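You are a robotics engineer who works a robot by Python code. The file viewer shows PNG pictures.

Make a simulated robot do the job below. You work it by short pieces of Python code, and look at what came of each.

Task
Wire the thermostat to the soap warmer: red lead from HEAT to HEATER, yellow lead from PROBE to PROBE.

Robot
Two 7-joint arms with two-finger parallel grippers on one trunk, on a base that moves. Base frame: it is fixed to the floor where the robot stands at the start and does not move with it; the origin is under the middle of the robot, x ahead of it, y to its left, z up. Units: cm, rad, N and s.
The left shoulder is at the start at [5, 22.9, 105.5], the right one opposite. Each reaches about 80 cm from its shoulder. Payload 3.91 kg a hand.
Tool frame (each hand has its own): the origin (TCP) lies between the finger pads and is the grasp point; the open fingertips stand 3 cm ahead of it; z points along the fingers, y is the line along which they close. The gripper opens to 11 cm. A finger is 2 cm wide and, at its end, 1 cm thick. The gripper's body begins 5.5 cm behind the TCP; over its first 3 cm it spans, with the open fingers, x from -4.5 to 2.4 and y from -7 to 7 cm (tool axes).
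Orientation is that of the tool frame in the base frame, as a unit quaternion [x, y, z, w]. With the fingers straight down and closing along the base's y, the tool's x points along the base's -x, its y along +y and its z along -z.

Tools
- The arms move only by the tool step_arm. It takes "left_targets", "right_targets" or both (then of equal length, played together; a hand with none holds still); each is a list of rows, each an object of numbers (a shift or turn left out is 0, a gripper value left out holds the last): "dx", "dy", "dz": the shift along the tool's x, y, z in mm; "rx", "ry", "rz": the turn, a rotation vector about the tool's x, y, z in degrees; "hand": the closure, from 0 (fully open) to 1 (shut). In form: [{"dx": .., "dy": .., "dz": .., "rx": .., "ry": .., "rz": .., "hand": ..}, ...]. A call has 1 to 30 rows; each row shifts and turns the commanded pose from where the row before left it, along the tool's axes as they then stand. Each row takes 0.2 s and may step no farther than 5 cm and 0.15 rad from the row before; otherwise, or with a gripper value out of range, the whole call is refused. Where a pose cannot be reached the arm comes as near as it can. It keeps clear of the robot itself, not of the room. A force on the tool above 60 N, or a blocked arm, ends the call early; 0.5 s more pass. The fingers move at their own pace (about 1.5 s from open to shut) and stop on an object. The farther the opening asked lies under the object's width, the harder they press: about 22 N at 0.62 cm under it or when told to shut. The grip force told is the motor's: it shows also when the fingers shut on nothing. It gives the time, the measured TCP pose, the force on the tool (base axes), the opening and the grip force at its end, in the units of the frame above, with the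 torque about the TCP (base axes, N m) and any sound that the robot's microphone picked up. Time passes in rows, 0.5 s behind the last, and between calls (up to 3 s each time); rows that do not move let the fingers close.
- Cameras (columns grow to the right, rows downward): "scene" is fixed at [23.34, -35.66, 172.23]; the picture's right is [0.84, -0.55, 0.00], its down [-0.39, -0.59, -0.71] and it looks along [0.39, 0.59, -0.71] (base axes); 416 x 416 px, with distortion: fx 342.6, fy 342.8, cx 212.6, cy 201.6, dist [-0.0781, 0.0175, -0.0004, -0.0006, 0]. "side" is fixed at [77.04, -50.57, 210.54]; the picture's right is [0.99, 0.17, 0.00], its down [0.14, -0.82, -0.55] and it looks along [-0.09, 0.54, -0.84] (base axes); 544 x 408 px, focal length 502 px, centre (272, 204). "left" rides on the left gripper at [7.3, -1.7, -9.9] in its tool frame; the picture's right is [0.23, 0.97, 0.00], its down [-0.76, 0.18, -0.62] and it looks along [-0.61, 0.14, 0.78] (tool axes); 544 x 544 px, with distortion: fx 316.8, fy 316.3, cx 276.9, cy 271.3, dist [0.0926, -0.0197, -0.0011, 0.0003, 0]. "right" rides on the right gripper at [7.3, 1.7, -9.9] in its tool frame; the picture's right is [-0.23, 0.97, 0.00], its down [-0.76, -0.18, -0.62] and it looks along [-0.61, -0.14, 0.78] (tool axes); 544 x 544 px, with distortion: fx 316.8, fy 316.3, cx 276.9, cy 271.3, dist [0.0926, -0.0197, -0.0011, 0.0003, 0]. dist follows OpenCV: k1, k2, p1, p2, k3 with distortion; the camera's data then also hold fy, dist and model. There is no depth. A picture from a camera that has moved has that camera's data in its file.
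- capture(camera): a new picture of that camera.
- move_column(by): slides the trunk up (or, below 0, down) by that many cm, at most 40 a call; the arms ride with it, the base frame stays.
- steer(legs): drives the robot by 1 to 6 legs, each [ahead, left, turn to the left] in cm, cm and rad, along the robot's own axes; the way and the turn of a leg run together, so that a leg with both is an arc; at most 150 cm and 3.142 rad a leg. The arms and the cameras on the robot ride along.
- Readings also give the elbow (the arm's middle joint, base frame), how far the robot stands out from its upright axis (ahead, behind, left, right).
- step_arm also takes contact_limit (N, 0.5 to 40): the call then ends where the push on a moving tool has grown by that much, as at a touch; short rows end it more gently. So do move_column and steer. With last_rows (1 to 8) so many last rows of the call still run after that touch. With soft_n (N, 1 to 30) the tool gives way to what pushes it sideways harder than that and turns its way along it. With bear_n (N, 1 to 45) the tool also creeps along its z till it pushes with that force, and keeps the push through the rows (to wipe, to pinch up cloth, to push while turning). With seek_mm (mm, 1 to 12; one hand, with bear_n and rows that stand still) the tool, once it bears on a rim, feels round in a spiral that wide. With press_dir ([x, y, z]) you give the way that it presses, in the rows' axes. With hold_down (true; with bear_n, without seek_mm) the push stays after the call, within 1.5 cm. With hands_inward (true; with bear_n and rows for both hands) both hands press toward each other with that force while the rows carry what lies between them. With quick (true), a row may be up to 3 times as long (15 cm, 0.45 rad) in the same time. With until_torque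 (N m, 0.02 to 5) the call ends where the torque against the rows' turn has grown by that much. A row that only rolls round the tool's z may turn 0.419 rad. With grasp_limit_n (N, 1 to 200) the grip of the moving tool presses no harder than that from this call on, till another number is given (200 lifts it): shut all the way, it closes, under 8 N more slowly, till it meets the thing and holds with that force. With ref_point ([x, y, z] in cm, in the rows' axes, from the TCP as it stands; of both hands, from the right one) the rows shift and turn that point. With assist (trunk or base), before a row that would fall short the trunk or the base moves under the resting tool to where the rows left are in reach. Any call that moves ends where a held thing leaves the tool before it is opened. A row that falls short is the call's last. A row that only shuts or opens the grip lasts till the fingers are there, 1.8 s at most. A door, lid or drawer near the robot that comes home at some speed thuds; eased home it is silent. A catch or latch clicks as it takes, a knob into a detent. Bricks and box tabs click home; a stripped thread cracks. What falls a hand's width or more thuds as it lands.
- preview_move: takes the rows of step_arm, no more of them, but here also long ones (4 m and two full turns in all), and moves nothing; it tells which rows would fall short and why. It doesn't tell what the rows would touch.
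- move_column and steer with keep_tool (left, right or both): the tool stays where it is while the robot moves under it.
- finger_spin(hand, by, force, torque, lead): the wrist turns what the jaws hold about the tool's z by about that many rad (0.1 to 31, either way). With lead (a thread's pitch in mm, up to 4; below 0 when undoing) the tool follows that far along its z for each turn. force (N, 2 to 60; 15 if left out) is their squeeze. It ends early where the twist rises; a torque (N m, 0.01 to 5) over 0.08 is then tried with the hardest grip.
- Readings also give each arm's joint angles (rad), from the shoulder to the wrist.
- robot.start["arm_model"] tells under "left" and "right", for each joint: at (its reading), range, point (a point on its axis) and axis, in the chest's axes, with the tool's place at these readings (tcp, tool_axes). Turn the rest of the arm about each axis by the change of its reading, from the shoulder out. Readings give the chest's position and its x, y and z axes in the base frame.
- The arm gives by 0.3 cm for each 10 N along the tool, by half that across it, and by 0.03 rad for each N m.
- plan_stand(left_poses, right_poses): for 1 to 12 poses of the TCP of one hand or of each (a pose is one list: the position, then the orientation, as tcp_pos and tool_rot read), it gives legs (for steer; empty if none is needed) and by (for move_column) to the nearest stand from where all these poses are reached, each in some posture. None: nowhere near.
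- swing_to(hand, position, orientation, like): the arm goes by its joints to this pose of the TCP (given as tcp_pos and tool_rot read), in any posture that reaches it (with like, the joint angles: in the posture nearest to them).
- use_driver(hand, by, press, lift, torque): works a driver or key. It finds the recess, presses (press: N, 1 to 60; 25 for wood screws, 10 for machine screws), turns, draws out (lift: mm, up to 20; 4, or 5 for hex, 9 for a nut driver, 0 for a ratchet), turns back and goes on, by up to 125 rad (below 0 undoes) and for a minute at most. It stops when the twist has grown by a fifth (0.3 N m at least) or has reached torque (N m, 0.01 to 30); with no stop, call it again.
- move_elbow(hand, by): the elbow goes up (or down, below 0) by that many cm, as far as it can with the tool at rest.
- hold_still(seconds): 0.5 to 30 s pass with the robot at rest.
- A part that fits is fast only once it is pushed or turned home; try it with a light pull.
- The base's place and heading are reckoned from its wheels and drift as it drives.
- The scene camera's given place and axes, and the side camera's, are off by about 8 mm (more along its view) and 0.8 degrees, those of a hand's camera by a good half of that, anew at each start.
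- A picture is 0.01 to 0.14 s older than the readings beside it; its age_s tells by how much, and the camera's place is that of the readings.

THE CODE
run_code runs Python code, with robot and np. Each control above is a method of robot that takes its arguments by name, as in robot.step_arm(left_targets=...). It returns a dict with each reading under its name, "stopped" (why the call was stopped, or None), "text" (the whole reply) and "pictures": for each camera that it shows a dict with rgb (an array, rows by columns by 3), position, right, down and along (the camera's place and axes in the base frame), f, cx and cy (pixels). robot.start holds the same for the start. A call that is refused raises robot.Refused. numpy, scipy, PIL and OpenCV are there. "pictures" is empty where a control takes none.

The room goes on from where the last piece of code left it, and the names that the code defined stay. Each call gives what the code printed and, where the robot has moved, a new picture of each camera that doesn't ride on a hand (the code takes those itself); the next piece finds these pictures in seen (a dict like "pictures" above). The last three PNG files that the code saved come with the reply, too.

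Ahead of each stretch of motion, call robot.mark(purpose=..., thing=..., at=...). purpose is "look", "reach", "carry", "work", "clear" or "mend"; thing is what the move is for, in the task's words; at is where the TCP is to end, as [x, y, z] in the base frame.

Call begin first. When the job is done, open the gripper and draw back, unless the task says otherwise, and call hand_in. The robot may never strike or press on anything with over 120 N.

Request:
begin()

```text
The code runs in /workdir/runs/start0.
time_s: 0.0
left_tcp_pos: [33.71, 10.5, 108.8]
left_tool_rot: [-0.001, 1.0, -0.001, 0.0]
left_ft_force: [0.2, 0.3, 0.1]
left_wrist_torque: [-0.01, -0.03, 0.0]
left_opening: 11.01
left_grip_force: 0.1
left_joint angles: [1.96, 0.571, -1.251, 1.915, 2.091, -1.925, 1.497]
left_elbow: [29.69, 38.12, 116.45]
right_tcp_pos: [47.64, -23.4, 99.64]
right_tool_rot: [-0.001, 1.0, 0.0, 0.0]
right_ft_force: [0.0, 0.2, 0.1]
right_wrist_torque: [-0.03, 0.01, 0.01]
right_opening: 11.01
right_grip_force: 0.0
right_joint angles: [1.548, 0.763, -1.115, 1.637, -1.559, 2.011, -2.267]
right_elbow: [28.73, -42.95, 105.8]
trunk travel left (down, up): [-27.5, 22.8]
robot x, y, heading: [0.01, -0.39, 0.005]
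stands out: [52.4, 29.5, 44.6, 50.2]
chest position: [0.08, -0.1, 105.61]
chest axes: [[1.0, 0.0, 0.0], [0.0, 1.0, 0.0], [0.0, 0.0, 1.0]]
at 0 s; pictures: scene, side
```

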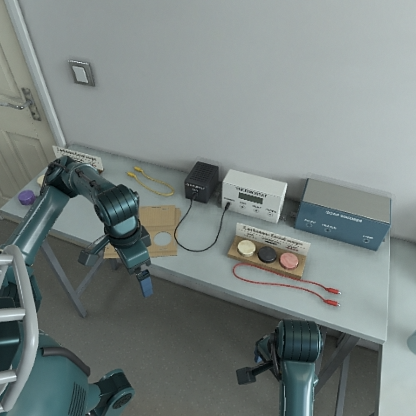

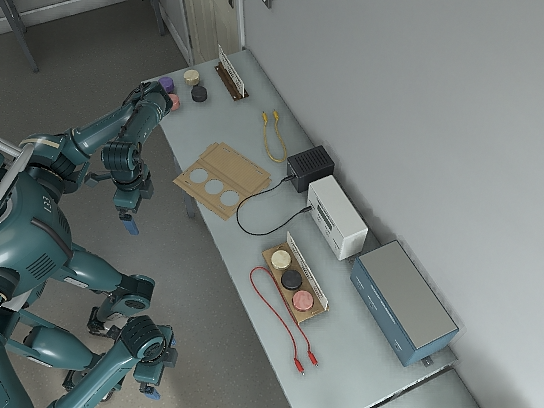

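```python
import numpy as np, cv2
from PIL import Image
print(robot.start.keys())
for k,v in robot.start['pictures'].items():
    print(k,{a:(b if a!='rgb' else b.shape) for a,b in v.items()})
def up(p,name,box=None,s=3):
    im=Image.fromarray(p['rgb'])
    if box: im=im.crop(box)
    im.resize((int(im.width*s),int(im.height*s)),Image.LANCZOS).save(name)
up(robot.start['pictures']['scene'],'a.png',(110,140,416,350),4)
up(robot.start['pictures']['side'],'b.png',(200,90,480,400),4)
print(robot.start['arm_model'])
r=robot.capture(camera='right');print(r.keys()); print(r['text'])
l=robot.capture(camera='left')
Image.fromarray(np.hstack([l['pictures']['left']['rgb'],r['pictures']['right']['rgb']])).save('c.png')
```

```text
dict_keys(['stopped', 'text', 'time_s', 'left_tcp_pos', 'left_tool_rot', 'left_ft_force', 'left_wrist_torque', 'left_opening', 'left_grip_force', 'left_joint angles', 'left_elbow', 'right_tcp_pos', 'right_tool_rot', 'right_ft_force', 'right_wrist_torque', 'right_opening', 'right_grip_force', 'right_joint angles', 'right_elbow', 'trunk travel left (down, up)', 'robot x, y, heading', 'stands out', 'chest position', 'chest axes', 'pictures', 'arm_model'])
scene {'position': array([ 23.34, -35.66, 172.23]), 'right': array([ 0.8352, -0.55  ,  0.    ]), 'down': array([-0.3899, -0.5921, -0.7052]), 'along': array([ 0.3879,  0.589 , -0.709 ]), 'f': 342.6, 'cx': 212.6, 'cy': 201.6, 'fy': 342.8, 'dist': array([-0.0781,  0.0175, -0.0004, -0.0006,  0.    ]), 'model': 'radial', 'age_s': 0.064, 'rgb': (416, 416, 3)}
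right {'position': array([ 40.37, -21.79, 109.56]), 'right': array([2.277e-01, 9.737e-01, 1.000e-04]), 'down': array([ 0.7617, -0.1781,  0.6229]), 'along': array([ 0.6065, -0.1418, -0.7823]), 'f': 316.8, 'cx': 276.9, 'cy': 271.3, 'fy': 316.3, 'dist': array([ 0.0926, -0.0197, -0.0011,  0.0003,  0.    ]), 'model': 'radial', 'age_s': 0.021, 'rgb': (544, 544, 3)}
left {'position': array([ 26.44,   8.68, 118.67]), 'right': array([-2.307e-01,  9.730e-01, -9.000e-04]), 'down': array([0.7616, 0.1812, 0.6222]), 'along': array([ 0.6056,  0.1428, -0.7829]), 'f': 316.8, 'cx': 276.9, 'cy': 271.3, 'fy': 316.3, 'dist': array([ 0.0926, -0.0197, -0.0011,  0.0003,  0.    ]), 'model': 'radial', 'age_s': 0.045, 'rgb': (544, 544, 3)}
side {'position': array([ 77.04, -50.57, 210.54]), 'right': array([0.9852, 0.1716, 0.    ]), 'down': array([ 0.1433, -0.8228, -0.55  ]), 'along': array([-0.0944,  0.5418, -0.8352]), 'f': 501.6, 'cx': 272.0, 'cy': 204.0, 'age_s': 0.061, 'rgb': (408, 544, 3)}
{'left': {'at': [1.9607, 0.57037, -1.2514, 1.91532, 2.09021, -1.92562, 1.49749], 'range': [[-1.15192, 2.96706], [-0.40143, 2.56563], [-2.56563, 2.56563], [0.03491, 2.51327], [-2.86234, 2.86234], [-2.00713, 2.00713], [-3.00197, 3.00197]], 'point': [[5.0, 16.46, 0.0], [5.0, 22.9, 0.0], [12.24, 27.92, 2.98], [29.84, 38.04, 10.89], [32.23, 29.54, 15.17], [33.68, 10.48, 22.28], [33.68, 10.47, 16.78]], 'axis': [[0.0, -1.0, 0.0], [-0.3802, 0.0, 0.9249], [-0.7785, -0.5399, -0.32], [0.5178, -0.2643, -0.8137], [-0.0709, 0.9345, -0.3487], [-0.9971, -0.0756, 0.0002], [0.0001, 0.0014, 1.0]], 'slides': [False, False, False, False, False, False, False], 'tcp': [33.67, 10.45, 3.28], 'tool_axes': [[-1.0, -0.0023, 0.0001], [-0.0023, 1.0, -0.0014], [-0.0001, -0.0014, -1.0]]}, 'right': {'at': [1.54723, 0.76184, -1.11544, 1.63764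, -1.55806, 2.00992, -2.26683], 'range': [[-1.15192, 2.96706], [-0.40143, 2.56563], [-2.56563, 2.56563], [0.03491, 2.51327], [-2.86234, 2.86234], [-2.00713, 2.00713], [-3.00197, 3.00197]], 'point': [[5.0, -16.46, 0.0], [5.0, -22.9, 0.0], [11.73, -29.32, -0.16], [28.68, -43.0, 0.32], [35.78, -37.62, 4.43], [47.62, -23.45, 13.1], [47.62, -23.45, 7.6]], 'axis': [[0.0, -1.0, 0.0], [-0.0235, 0.0, -0.9997], [0.7233, -0.6903, -0.017], [-0.2823, -0.3182, 0.905], [0.5804, 0.6945, 0.4252], [-0.7673, 0.6412, 0.0], [0.0, 0.0001, -1.0]], 'slides': [False, False, False, False, False, False, False], 'tcp': [47.62, -23.45, -5.9], 'tool_axes': [[-1.0, 0.0, 0.0], [0.0, 1.0, 0.0001], [0.0, 0.0001, -1.0]]}}
dict_keys(['stopped', 'text', 'taken', 'pictures'])
taken
at 0 s; pictures: a.png, b.png, c.png
```

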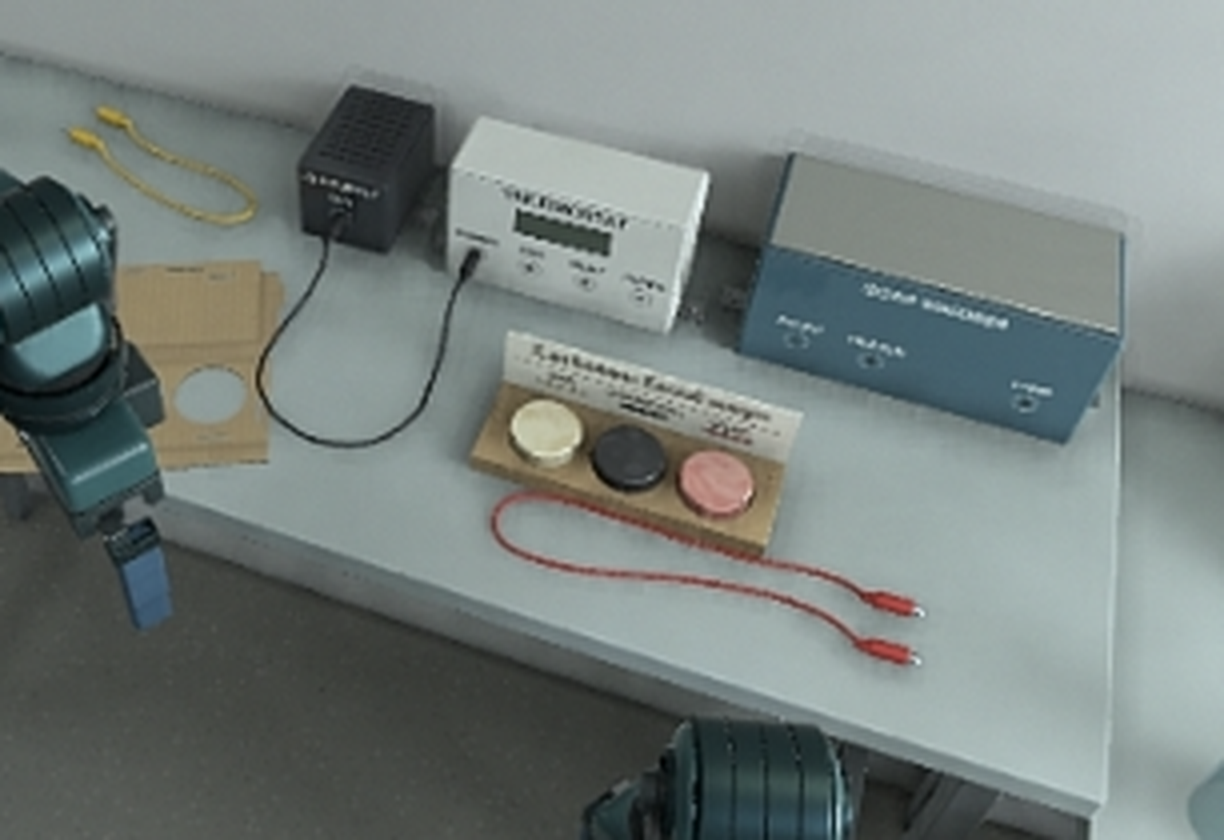

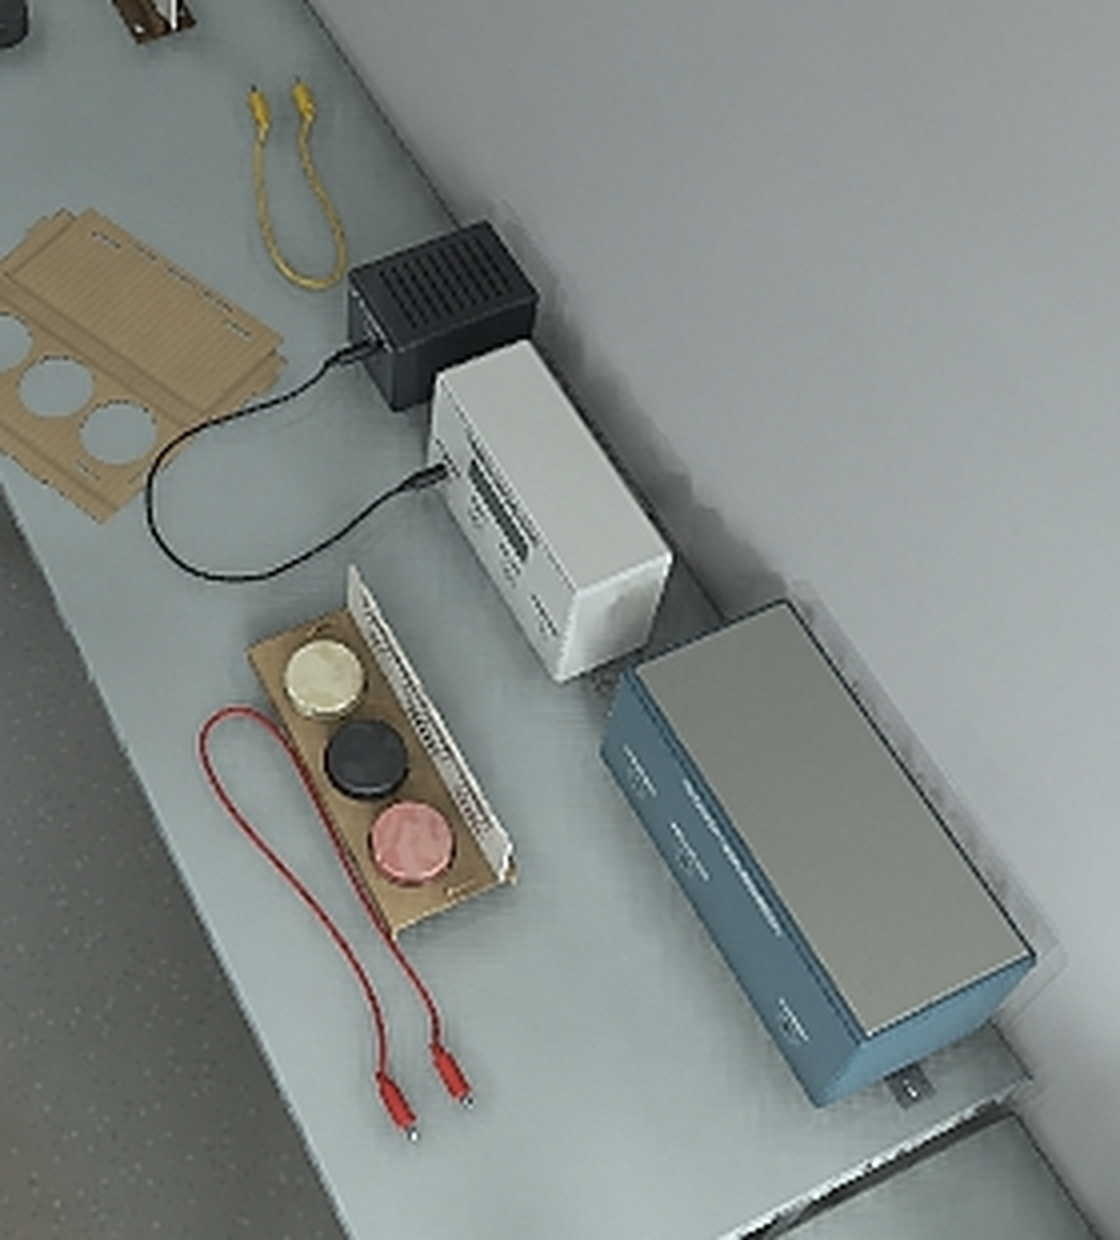

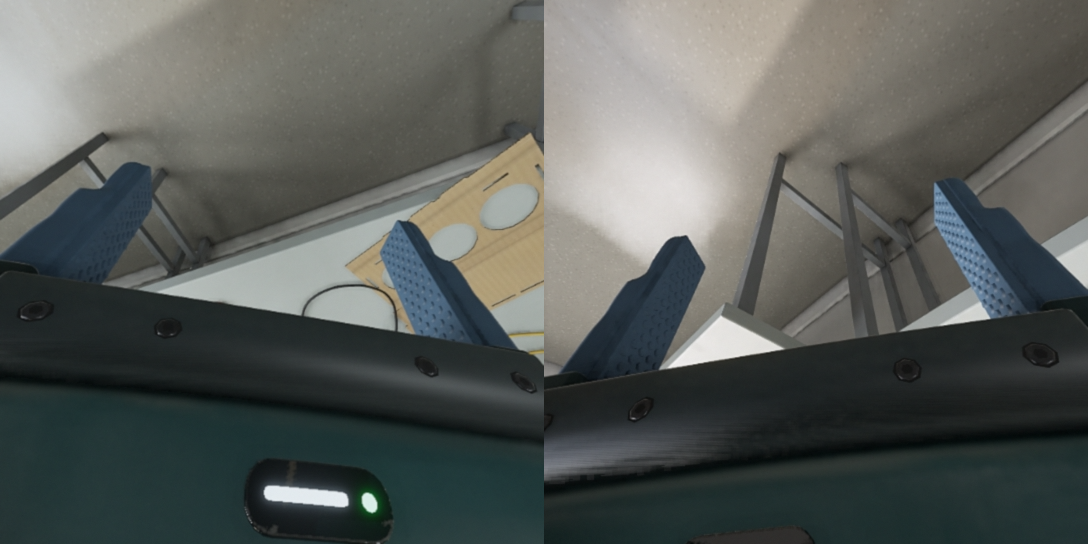

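```python
from scipy.spatial.transform import Rotation as Rot
from scipy.optimize import least_squares
np.set_printoptions(precision=3,suppress=True,linewidth=160)
def K(p): return np.array([[p['f'],0,p['cx']],[0,p.get('fy',p['f']),p['cy']],[0,0,1.]])
def D(p): return np.array(p.get('dist',np.zeros(5)),float)
def RC(p): return np.array([p['right'],p['down'],p['along']],float)
def ray(p,uv):
    n=cv2.undistortPoints(np.array([[uv]],float),K(p),D(p))[0,0]
    d=RC(p).T@np.array([n[0],n[1],1.]); return np.array(p['position'],float),d/np.linalg.norm(d)
def proj(p,X):
    X=np.atleast_2d(np.array(X,float)); c=(X-p['position'])@RC(p).T
    return cv2.projectPoints(c,np.zeros(3),np.zeros(3),K(p),D(p))[0][:,0].squeeze()
def tri(*obs):
    A=np.zeros((3,3));b=np.zeros(3)
    for p,uv in obs:
        o,d=ray(p,uv);M=np.eye(3)-np.outer(d,d);A+=M;b+=M@o
    X=np.linalg.solve(A,b)
    return X,[round(float(np.linalg.norm(proj(p,X)-uv)),1) for p,uv in obs]
def onz(p,uv,z):
    o,d=ray(p,uv);return o+d*(z-o[2])/d[2]
def onplane(p,uv,P0,n):
    o,d=ray(p,uv);return o+d*((np.array(P0)-o)@n)/(d@n)
S0=robot.start['pictures']['scene'];D0=robot.start['pictures']['side']
def zoom(p,box,s,name,pts=None,grid=10):
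    im=Image.fromarray(p['rgb'] if isinstance(p,dict) else p).crop(box)
    im=np.array(im.resize((int(im.width*s),int(im.height*s)),Image.BICUBIC))
    for x in range((box[0]//grid+1)*grid,box[2],grid):
        X=int((x-box[0]+.5)*s);cv2.line(im,(X,0),(X,7),(255,0,0),1);cv2.putText(im,str(x),(X-12,20),0,.4,(255,0,0),1)
    for y in range((box[1]//grid+1)*grid,box[3],grid):
        Y=int((y-box[1]+.5)*s);cv2.line(im,(0,Y),(7,Y),(255,0,0),1);cv2.putText(im,str(y),(9,Y+4),0,.4,(255,0,0),1)
    if pts is not None:
        for u,v in np.atleast_2d(pts):
            cv2.drawMarker(im,(int((u-box[0]+.5)*s),int((v-box[1]+.5)*s)),(0,255,0),cv2.MARKER_CROSS,9,1)
    Image.fromarray(im).save(name)
def cvt(u,v,box,s): return (box[0]+(u+.5)/s-.5, box[1]+(v+.5)/s-.5)
a=lambda u,v:cvt(u,v,(110,140),4); b=lambda u,v:cvt(u,v,(200,90),4)
pairs={'therm TFL':((452,166),(438,374)),'therm TFR':((692,224),(578,590)),'therm TBR':((709,172),(670,552)),'therm TBL':((482,117),(527,340)),'therm BFR':((669,331),(561,682)),
'warm TFL':((769,245),(629,670)),'warm TFR':((1120,336),(868,1041)),'warm TBR':((1126,232),(1035,958)),'warm TBL':((792,153),(786,601)),'warm BFL':((738,350),(601,750)),'warm BFR':((1066,443),(819,1107)),
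'red1 tip':((921,611),(470,1101)),'red1 rear':((866,598),(438,1046)),'red2 tip':((918,660),(415,1135)),'red2 rear':((860,646),(384,1076)),
'y1 tip':((97,111),(297,84)),'y2 tip':((70,134),(254,91)),'y1 rear':((130,124),(307,119)),'y2 rear':((103,146),(263,126)),
'card TL':((509,331),(352,565)),'card TR':((803,413),(512,850)),'tray FL':((472,458),(249,654)),'tray FR':((765,548),(394,932)),
'soap1':((546,427),(324,675)),'soap3':((716,478),(411,839)),
't fan':((530,267),(476,518)),'t heat':((586,282),(510,571)),'t probe':((641,298),(545,627)),'w probe':((796,340),(640,783)),'w heater':((871,360),(689,863)),'w lamp':((1024,402),(792,1031)),
'tablecorner back':((1122,385),(1030,1078))}
for k,(u,v) in pairs.items(): print(k,*tri((S0,a(*u)),(D0,b(*v))))
zoom(S0,(215,165,395,255),7,'a.png')
zoom(D0,(290,180,430,370),6,'b.png')
```

```text
therm TFL [73.038 33.117 96.013] [1.7, 2.0]
therm TFR [84.403 16.524 96.97 ] [1.0, 1.2]
therm TBR [90.156 20.765 96.444] [1.0, 1.2]
therm TBL [78.913 37.154 95.891] [1.4, 1.7]
therm BFR [84.797 16.913 83.476] [1.2, 1.5]
warm TFL [88.174 11.562 96.6  ] [1.3, 1.5]
warm TFR [103.518 -10.021  96.746] [1.0, 1.3]
warm TBR [112.916  -3.547  97.155] [1.0, 1.4]
warm TBL [97.9   18.7   96.164] [1.4, 1.8]
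warm BFL [88.02  11.855 83.896] [1.0, 1.2]
warm BFR [103.536 -10.301  83.991] [0.6, 0.8]
red1 tip [ 82.065 -13.9    84.031] [0.1, 0.1]
red1 rear [ 79.652 -10.767  83.792] [0.1, 0.1]
red2 tip [ 78.977 -16.497  83.928] [0.0, 0.0]
red2 rear [ 76.553 -13.205  83.593] [0.2, 0.3]
y1 tip [56.22  71.732 82.818] [2.1, 2.4]
y2 tip [52.616 70.655 82.29 ] [1.9, 2.1]
y1 rear [57.887 67.173 83.514] [2.0, 2.4]
y2 rear [54.296 65.887 83.293] [2.0, 2.3]
card TL [69.206 19.609 90.704] [1.3, 1.4]
card TR [82.46   0.481 91.218] [1.4, 1.6]
tray FL [62.701 15.069 83.937] [1.3, 1.4]
tray FR [75.841 -3.951 84.688] [0.6, 0.7]
soap1 [68.378 13.221 85.959] [1.1, 1.2]
soap3 [76.041  2.024 86.332] [0.9, 1.0]
t fan [77.203 27.179 86.941] [1.0, 1.2]
t heat [80.137 23.141 86.952] [0.9, 1.1]
t probe [83.073 19.258 86.657] [1.0, 1.2]
w probe [90.526  8.338 87.002] [0.9, 1.1]
w heater [94.104  3.263 87.05 ] [1.1, 1.3]
w lamp [101.092  -6.779  87.183] [1.0, 1.3]
tablecorner back [117.681  -6.221  79.537] [3.7, 5.1]
at 0 s; pictures: a.png, b.png
```

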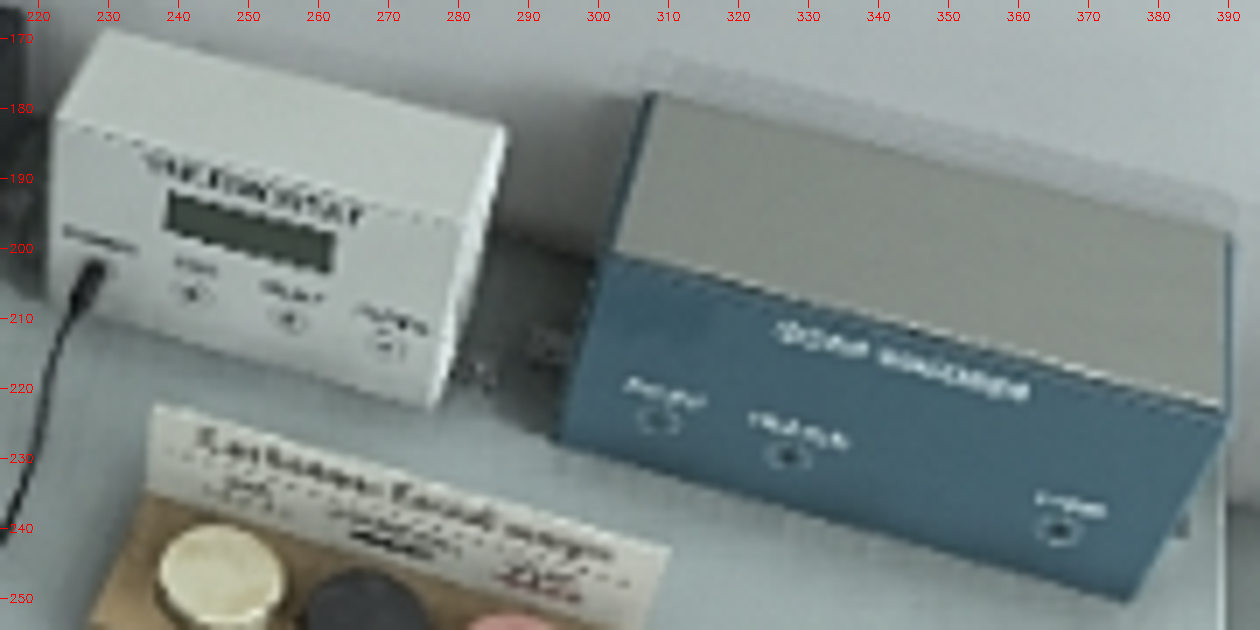

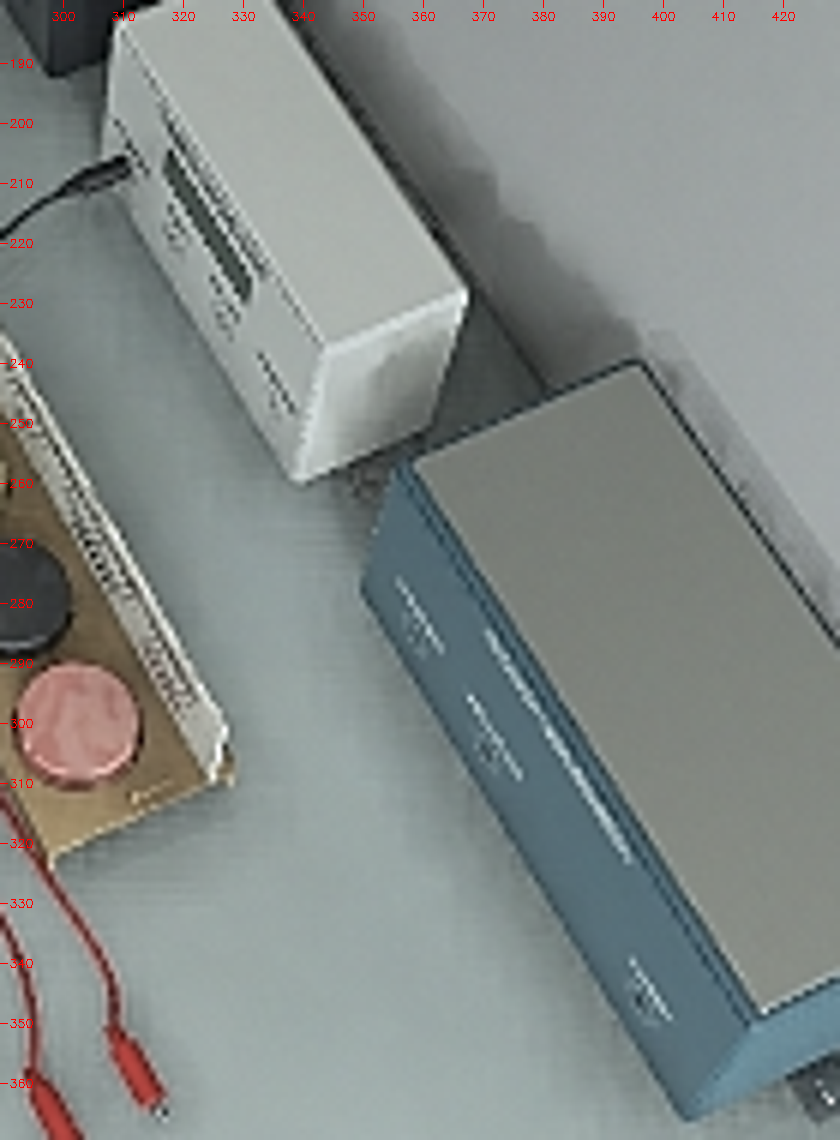

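```python
zoom(D0,(0,60,260,408),3.5,'a.png',grid=20)
zoom(S0,(0,130,416,416),3,'b.png',grid=20)
zoom(D0,(140,20,340,230),5,'c.png',grid=10)
```

```text
at 0 s; pictures: a.png, b.png, c.png
```

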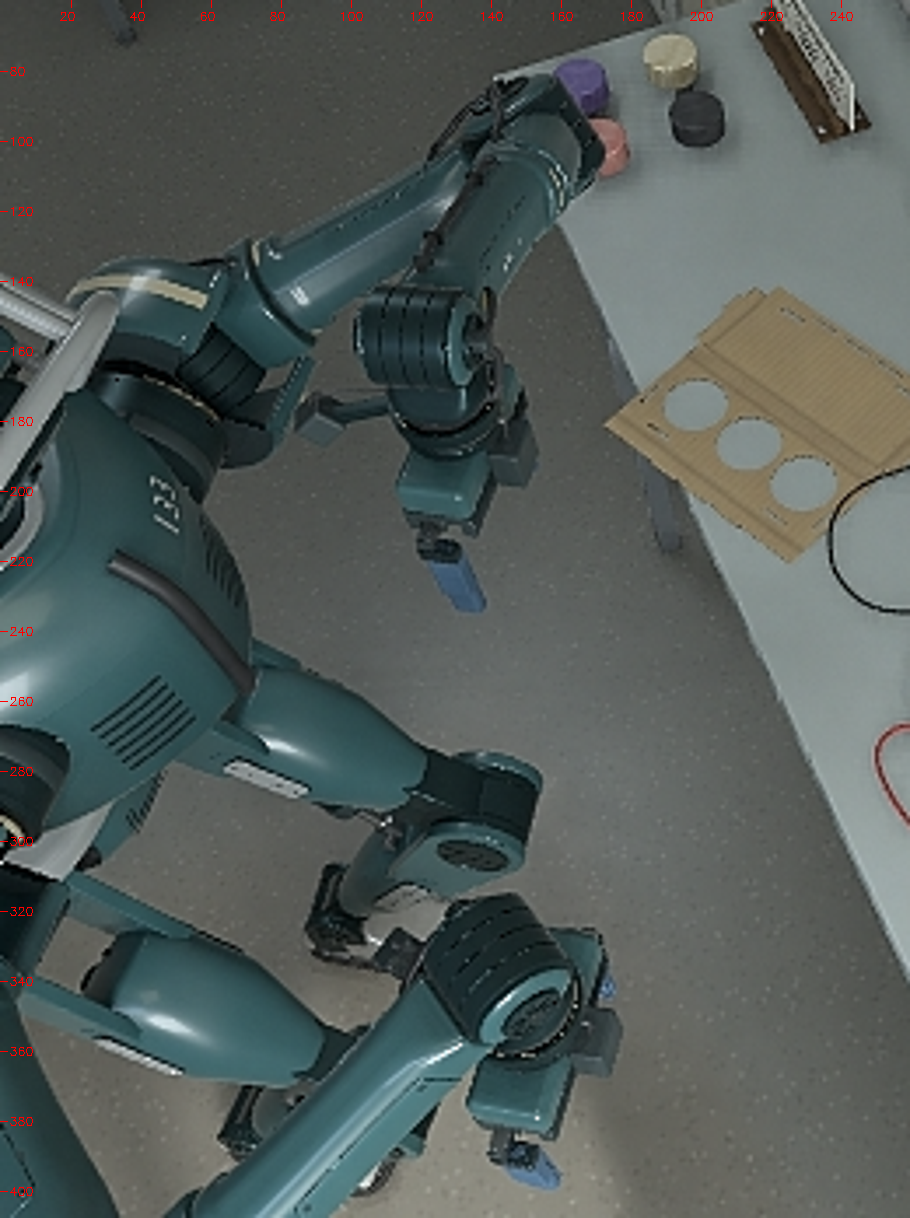

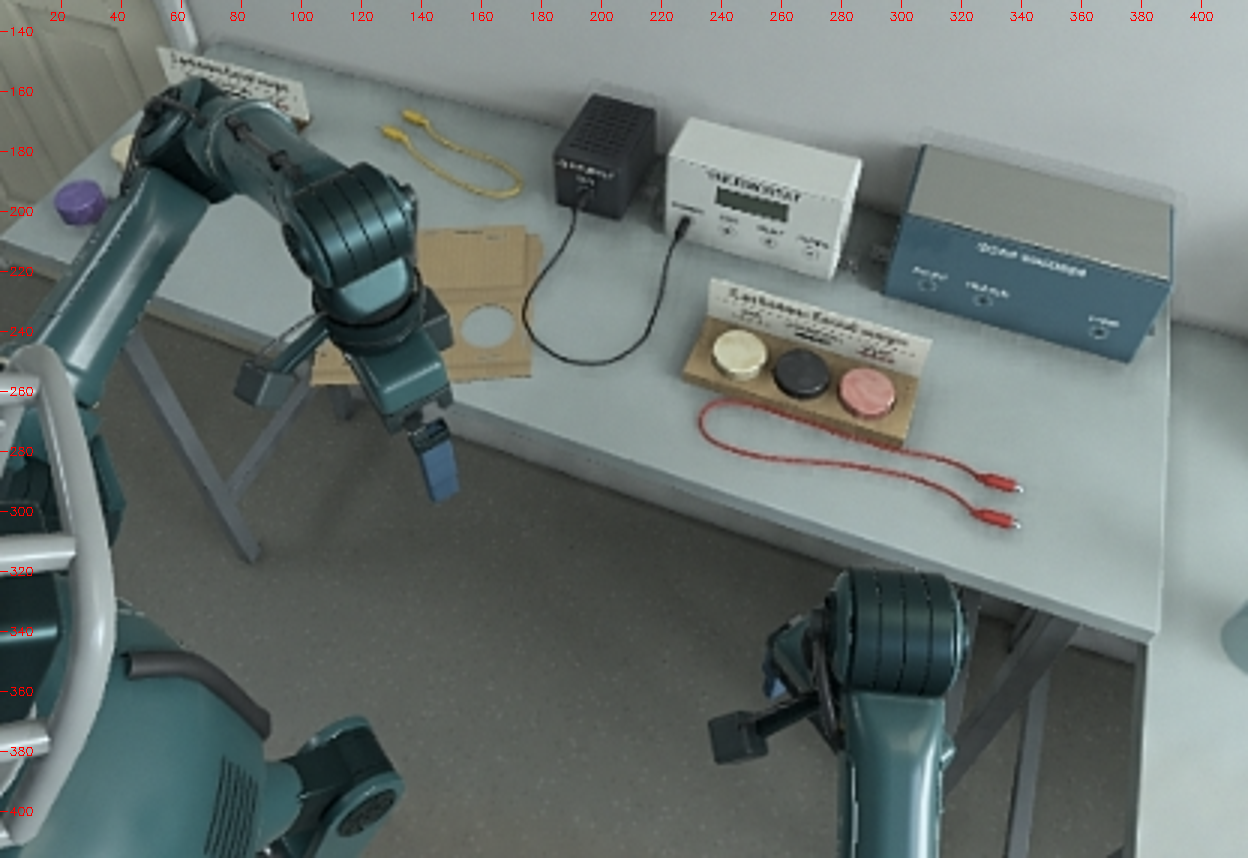

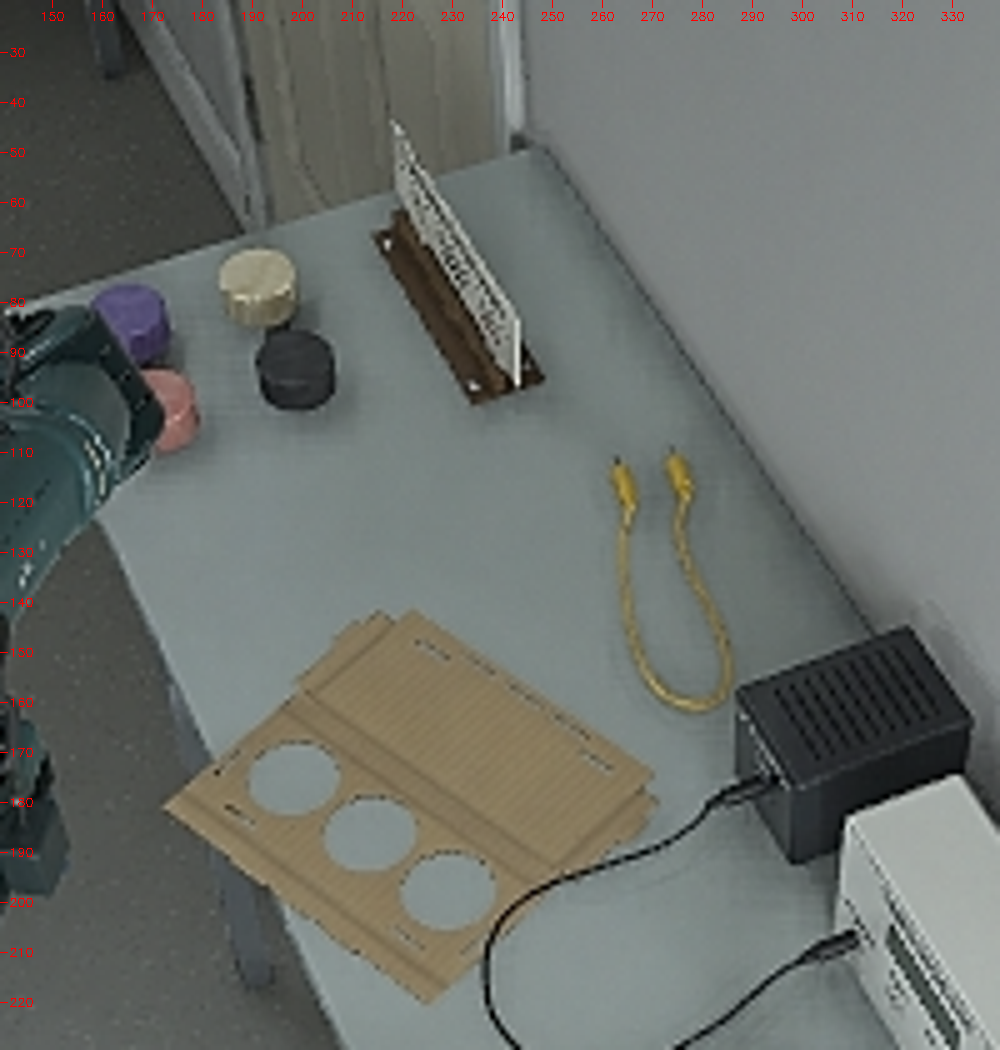

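```python
st=robot.start
def Tq(pos,q): 
    T=np.eye(4);T[:3,:3]=Rot.from_quat(q).as_matrix();T[:3,3]=pos;return T
TL=Tq(st['left_tcp_pos'],st['left_tool_rot']);TR=Tq(st['right_tcp_pos'],st['right_tool_rot'])
ap=lambda T,X:(np.array(X,float)@T[:3,:3].T+T[:3,3])
tips=[[sx,sy,3] for sx in(-1,1) for sy in(-6.5,-5.5,5.5,6.5)]
zoom(S0,(115,235,175,305),12,'a.png',pts=proj(S0,ap(TL,tips)),grid=5)
zoom(D0,(105,190,165,245),12,'b.png',pts=proj(D0,ap(TL,tips)),grid=5)
zoom(D0,(125,330,185,405),12,'c.png',pts=proj(D0,ap(TR,tips)),grid=5)
psi=0.609;U=np.array([np.sin(psi),-np.cos(psi),0]);N=np.array([np.cos(psi),np.sin(psi),0]);Z=np.array([0,0,1.])
def tf(X): X=np.array(X);return np.array([X@U,X@N,X[...,2]]).T
def bf(u,n,z): return u*U+n*N+z*Z
sa=lambda u,v:cvt(u,v,(0,130),3); sc=lambda u,v:cvt(u,v,(140,20),5); sA=lambda u,v:cvt(u,v,(0,60),3.5)
zt=83.2
for nm,p,uv in [('front edge',S0,sa(1155,636)),('front edge',S0,sa(460,398)),('front',S0,sa(0,242)),('back',S0,sa(215,42)),('back',S0,sa(550,128)),('back',S0,sa(1170,318)),('back',D0,sc(537,148)),('back',D0,sc(870,630)),('back',D0,b(1030,1078)),('front',D0,sc(100,525)),('front',D0,b(350,1235)),('sign',D0,sc(472,404)),('sign',D0,sc(543,379)),('yloop',D0,sc(695,710)),('yloop',S0,sa(520,188)),('psu',D0,sc(793,864)),('psu',S0,sa(555,203)),('cord',D0,b(150,490)),('cord',D0,b(235,579))]:
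    print(nm,tf(onz(p,uv,zt)))
for nm,p,uv in [('Lfoot',S0,sa(252,558)),('Lfoot',D0,sA(668,548))]: print(nm,tf(onz(p,uv,0)))
print('knee',tri((S0,sa(365,810)),(D0,sA(470,855))))
print('sign top',tf(tri((S0,sa(303,85)),(D0,sc(518,316)))[0]))
print('psu top',tf(tri((S0,a(397,172)),(D0,b(397,351)))[0]))
for k,(u,v) in pairs.items(): print(k,tf(tri((S0,a(*u)),(D0,b(*v)))[0]))
```

```text
front edge [71.97  49.078 83.2  ]
front edge [ 2.405 49.218 83.2  ]
front [-61.184  47.797  83.2  ]
back [-62.58   91.546  83.2  ]
back [-7.35  91.974 83.2  ]
back [71.849 88.137 83.2  ]
back [-58.55   90.964  83.2  ]
back [-5.51  91.854 83.2  ]
back [71.834 92.246 83.2  ]
front [-35.802  48.786  83.2  ]
front [62.183 49.2   83.2  ]
sign [-35.64   76.047  83.2  ]
sign [-35.781  81.555  83.2  ]
yloop [-4.35  78.545 83.2  ]
yloop [-5.891 80.05  83.2  ]
psu [ 9.095 78.852 83.2  ]
psu [-0.66  79.239 83.2  ]
cord [ 7.777 58.968 83.2  ]
cord [17.51  61.607 83.2  ]
Lfoot [-53.355  51.34    0.   ]
Lfoot [-50.578  53.281   0.   ]
knee (array([14.363, 11.146, 34.907]), [0.7, 0.6])
sign top [-35.982  79.903  90.459]
psu top [10.279 77.836 94.458]
therm TFL [14.618 78.852 96.013]
therm TFR [34.729 78.681 96.97 ]
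therm TBR [34.542 85.826 96.444]
therm TBL [14.667 85.98  95.891]
therm BFR [34.636 79.227 83.476]
warm TFL [40.956 78.936 96.6  ]
warm TFR [67.437 79.175 96.746]
warm TBR [67.502 90.587 97.155]
warm TBL [40.665 90.996 96.164]
warm BFL [40.627 78.977 83.896]
warm BFR [67.677 79.03  83.991]
red1 tip [58.346 59.36  84.031]
red1 rear [54.396 59.173 83.792]
red2 tip [58.71  55.341 83.928]
red2 rear [54.623 55.236 83.593]
y1 tip [-26.676  87.147  82.818]
y2 tip [-27.854  83.575  82.29 ]
y1 rear [-21.983  85.906  83.514]
y2 rear [-22.982  82.225  83.293]
card TL [23.505 67.981 90.704]
card TR [46.777 67.911 91.218]
tray FL [23.508 60.049 83.937]
tray FR [46.626 59.946 84.688]
soap1 [28.271 63.648 85.959]
soap3 [41.839 63.528 86.332]
t fan [21.871 78.871 86.941]
t heat [26.861 78.968 86.952]
t probe [31.726 79.155 86.657]
w probe [44.946 79.022 87.002]
w heater [51.156 79.053 87.05 ]
w lamp [63.39  79.04  87.183]
tablecorner back [72.422 92.966 79.537]
at 0 s; pictures: a.png, b.png, c.png
```

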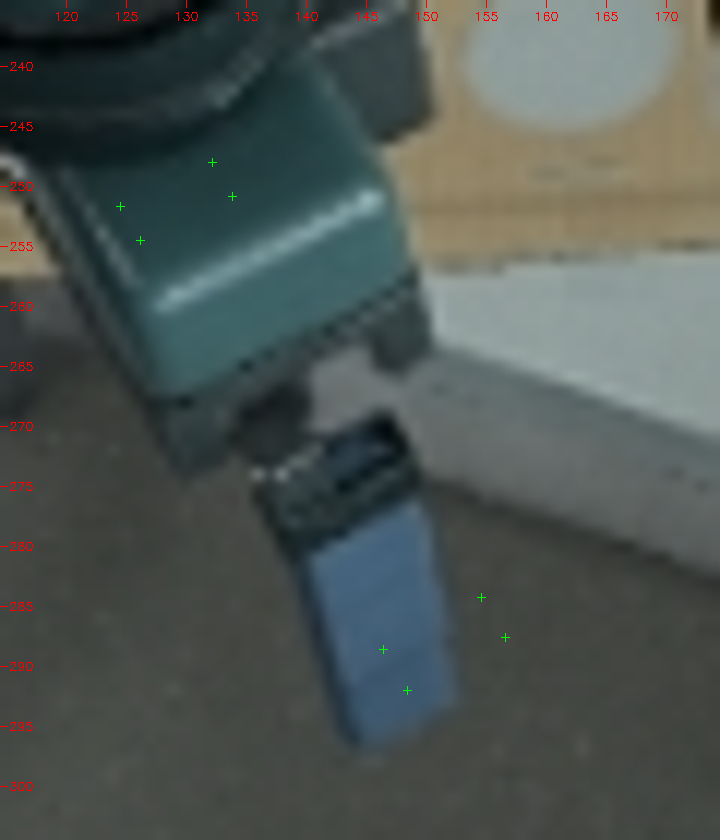

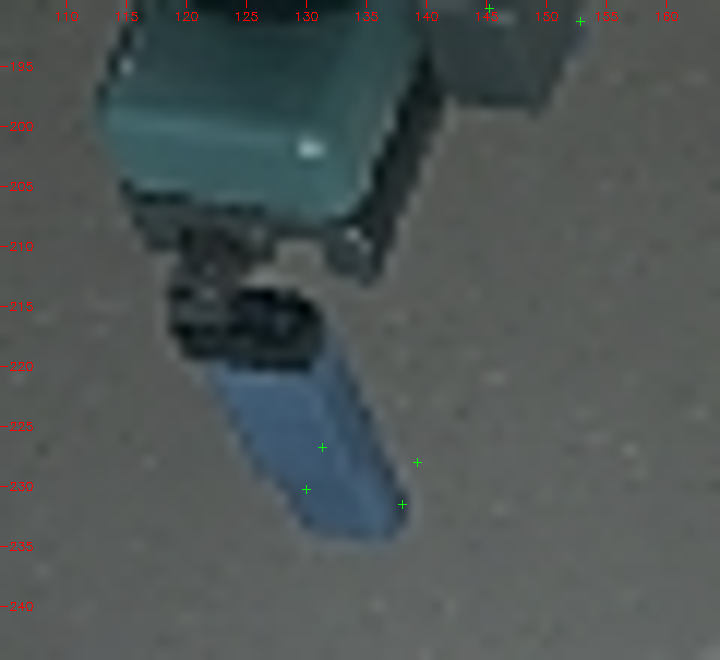

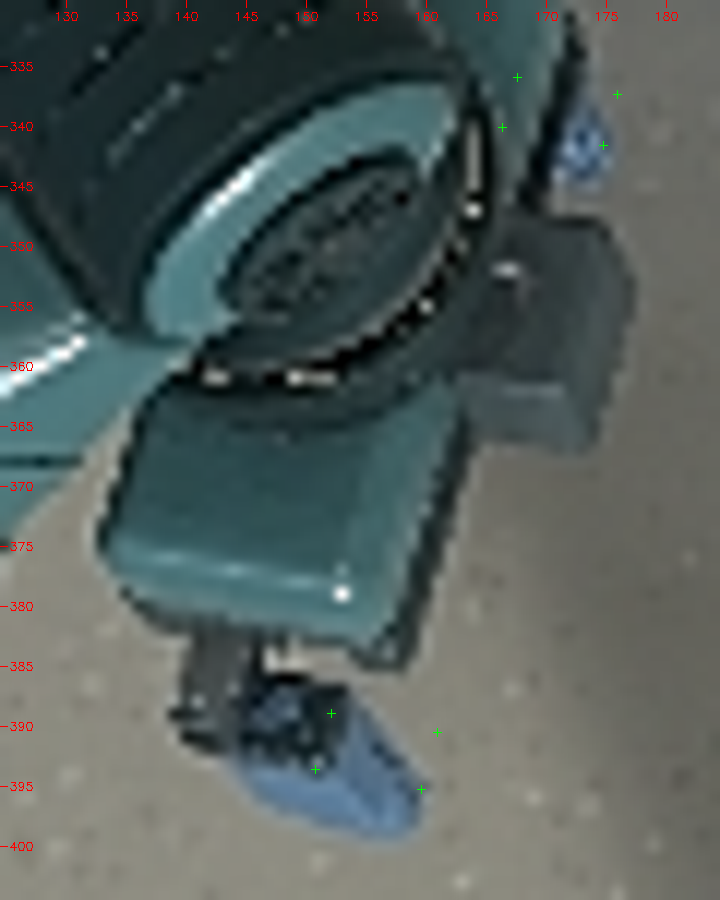

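```python
def boxpts(x0,x1,y0,y1,z0,z1): return np.array([[x,y,z] for x in(x0,x1) for y in(y0,y1) for z in(z0,z1)])
edges=[(0,1),(2,3),(4,5),(6,7),(0,2),(1,3),(4,6),(5,7),(0,4),(1,5),(2,6),(3,7)]
def wire(p,box,s,T,boxes,off=(0,0)):
    im=Image.fromarray(p['rgb']).crop(box); im=np.array(im.resize((im.width*s,im.height*s),Image.BICUBIC))
    im=(255*(im/255.)**.6).astype(np.uint8)
    for B in boxes:
        q=((proj(p,ap(T,boxpts(*B)))+off-box[:2]+.5)*s).astype(int)
        for i,j in edges: cv2.line(im,tuple(q[i]),tuple(q[j]),(255,255,0),1)
    return im
bx=[(-2.4,2.4,-7,7,-9.5,-5.5),(-4.5,-2.4,-2,2,-11,-7.5),(-1,1,-6.5,-5.5,0,3)]
i1=wire(S0,(70,200,170,305),9,TL,bx,(-4,4.5));i2=wire(D0,(80,140,170,245),9,TL,bx,(0,3))
Image.fromarray(i1).save('a.png');Image.fromarray(i2).save('b.png')
L0=l['pictures']['left'];R0=r['pictures']['right']
fp=[[sx,sy,z] for sx in(-1,1) for sy in(-5.5,5.5) for z in(3,0,-2)]
zoom(R0,(0,140,544,400),2.5,'c.png',pts=proj(R0,ap(TR,fp)),grid=20)
```

```text
at 0 s; pictures: a.png, b.png, c.png
```

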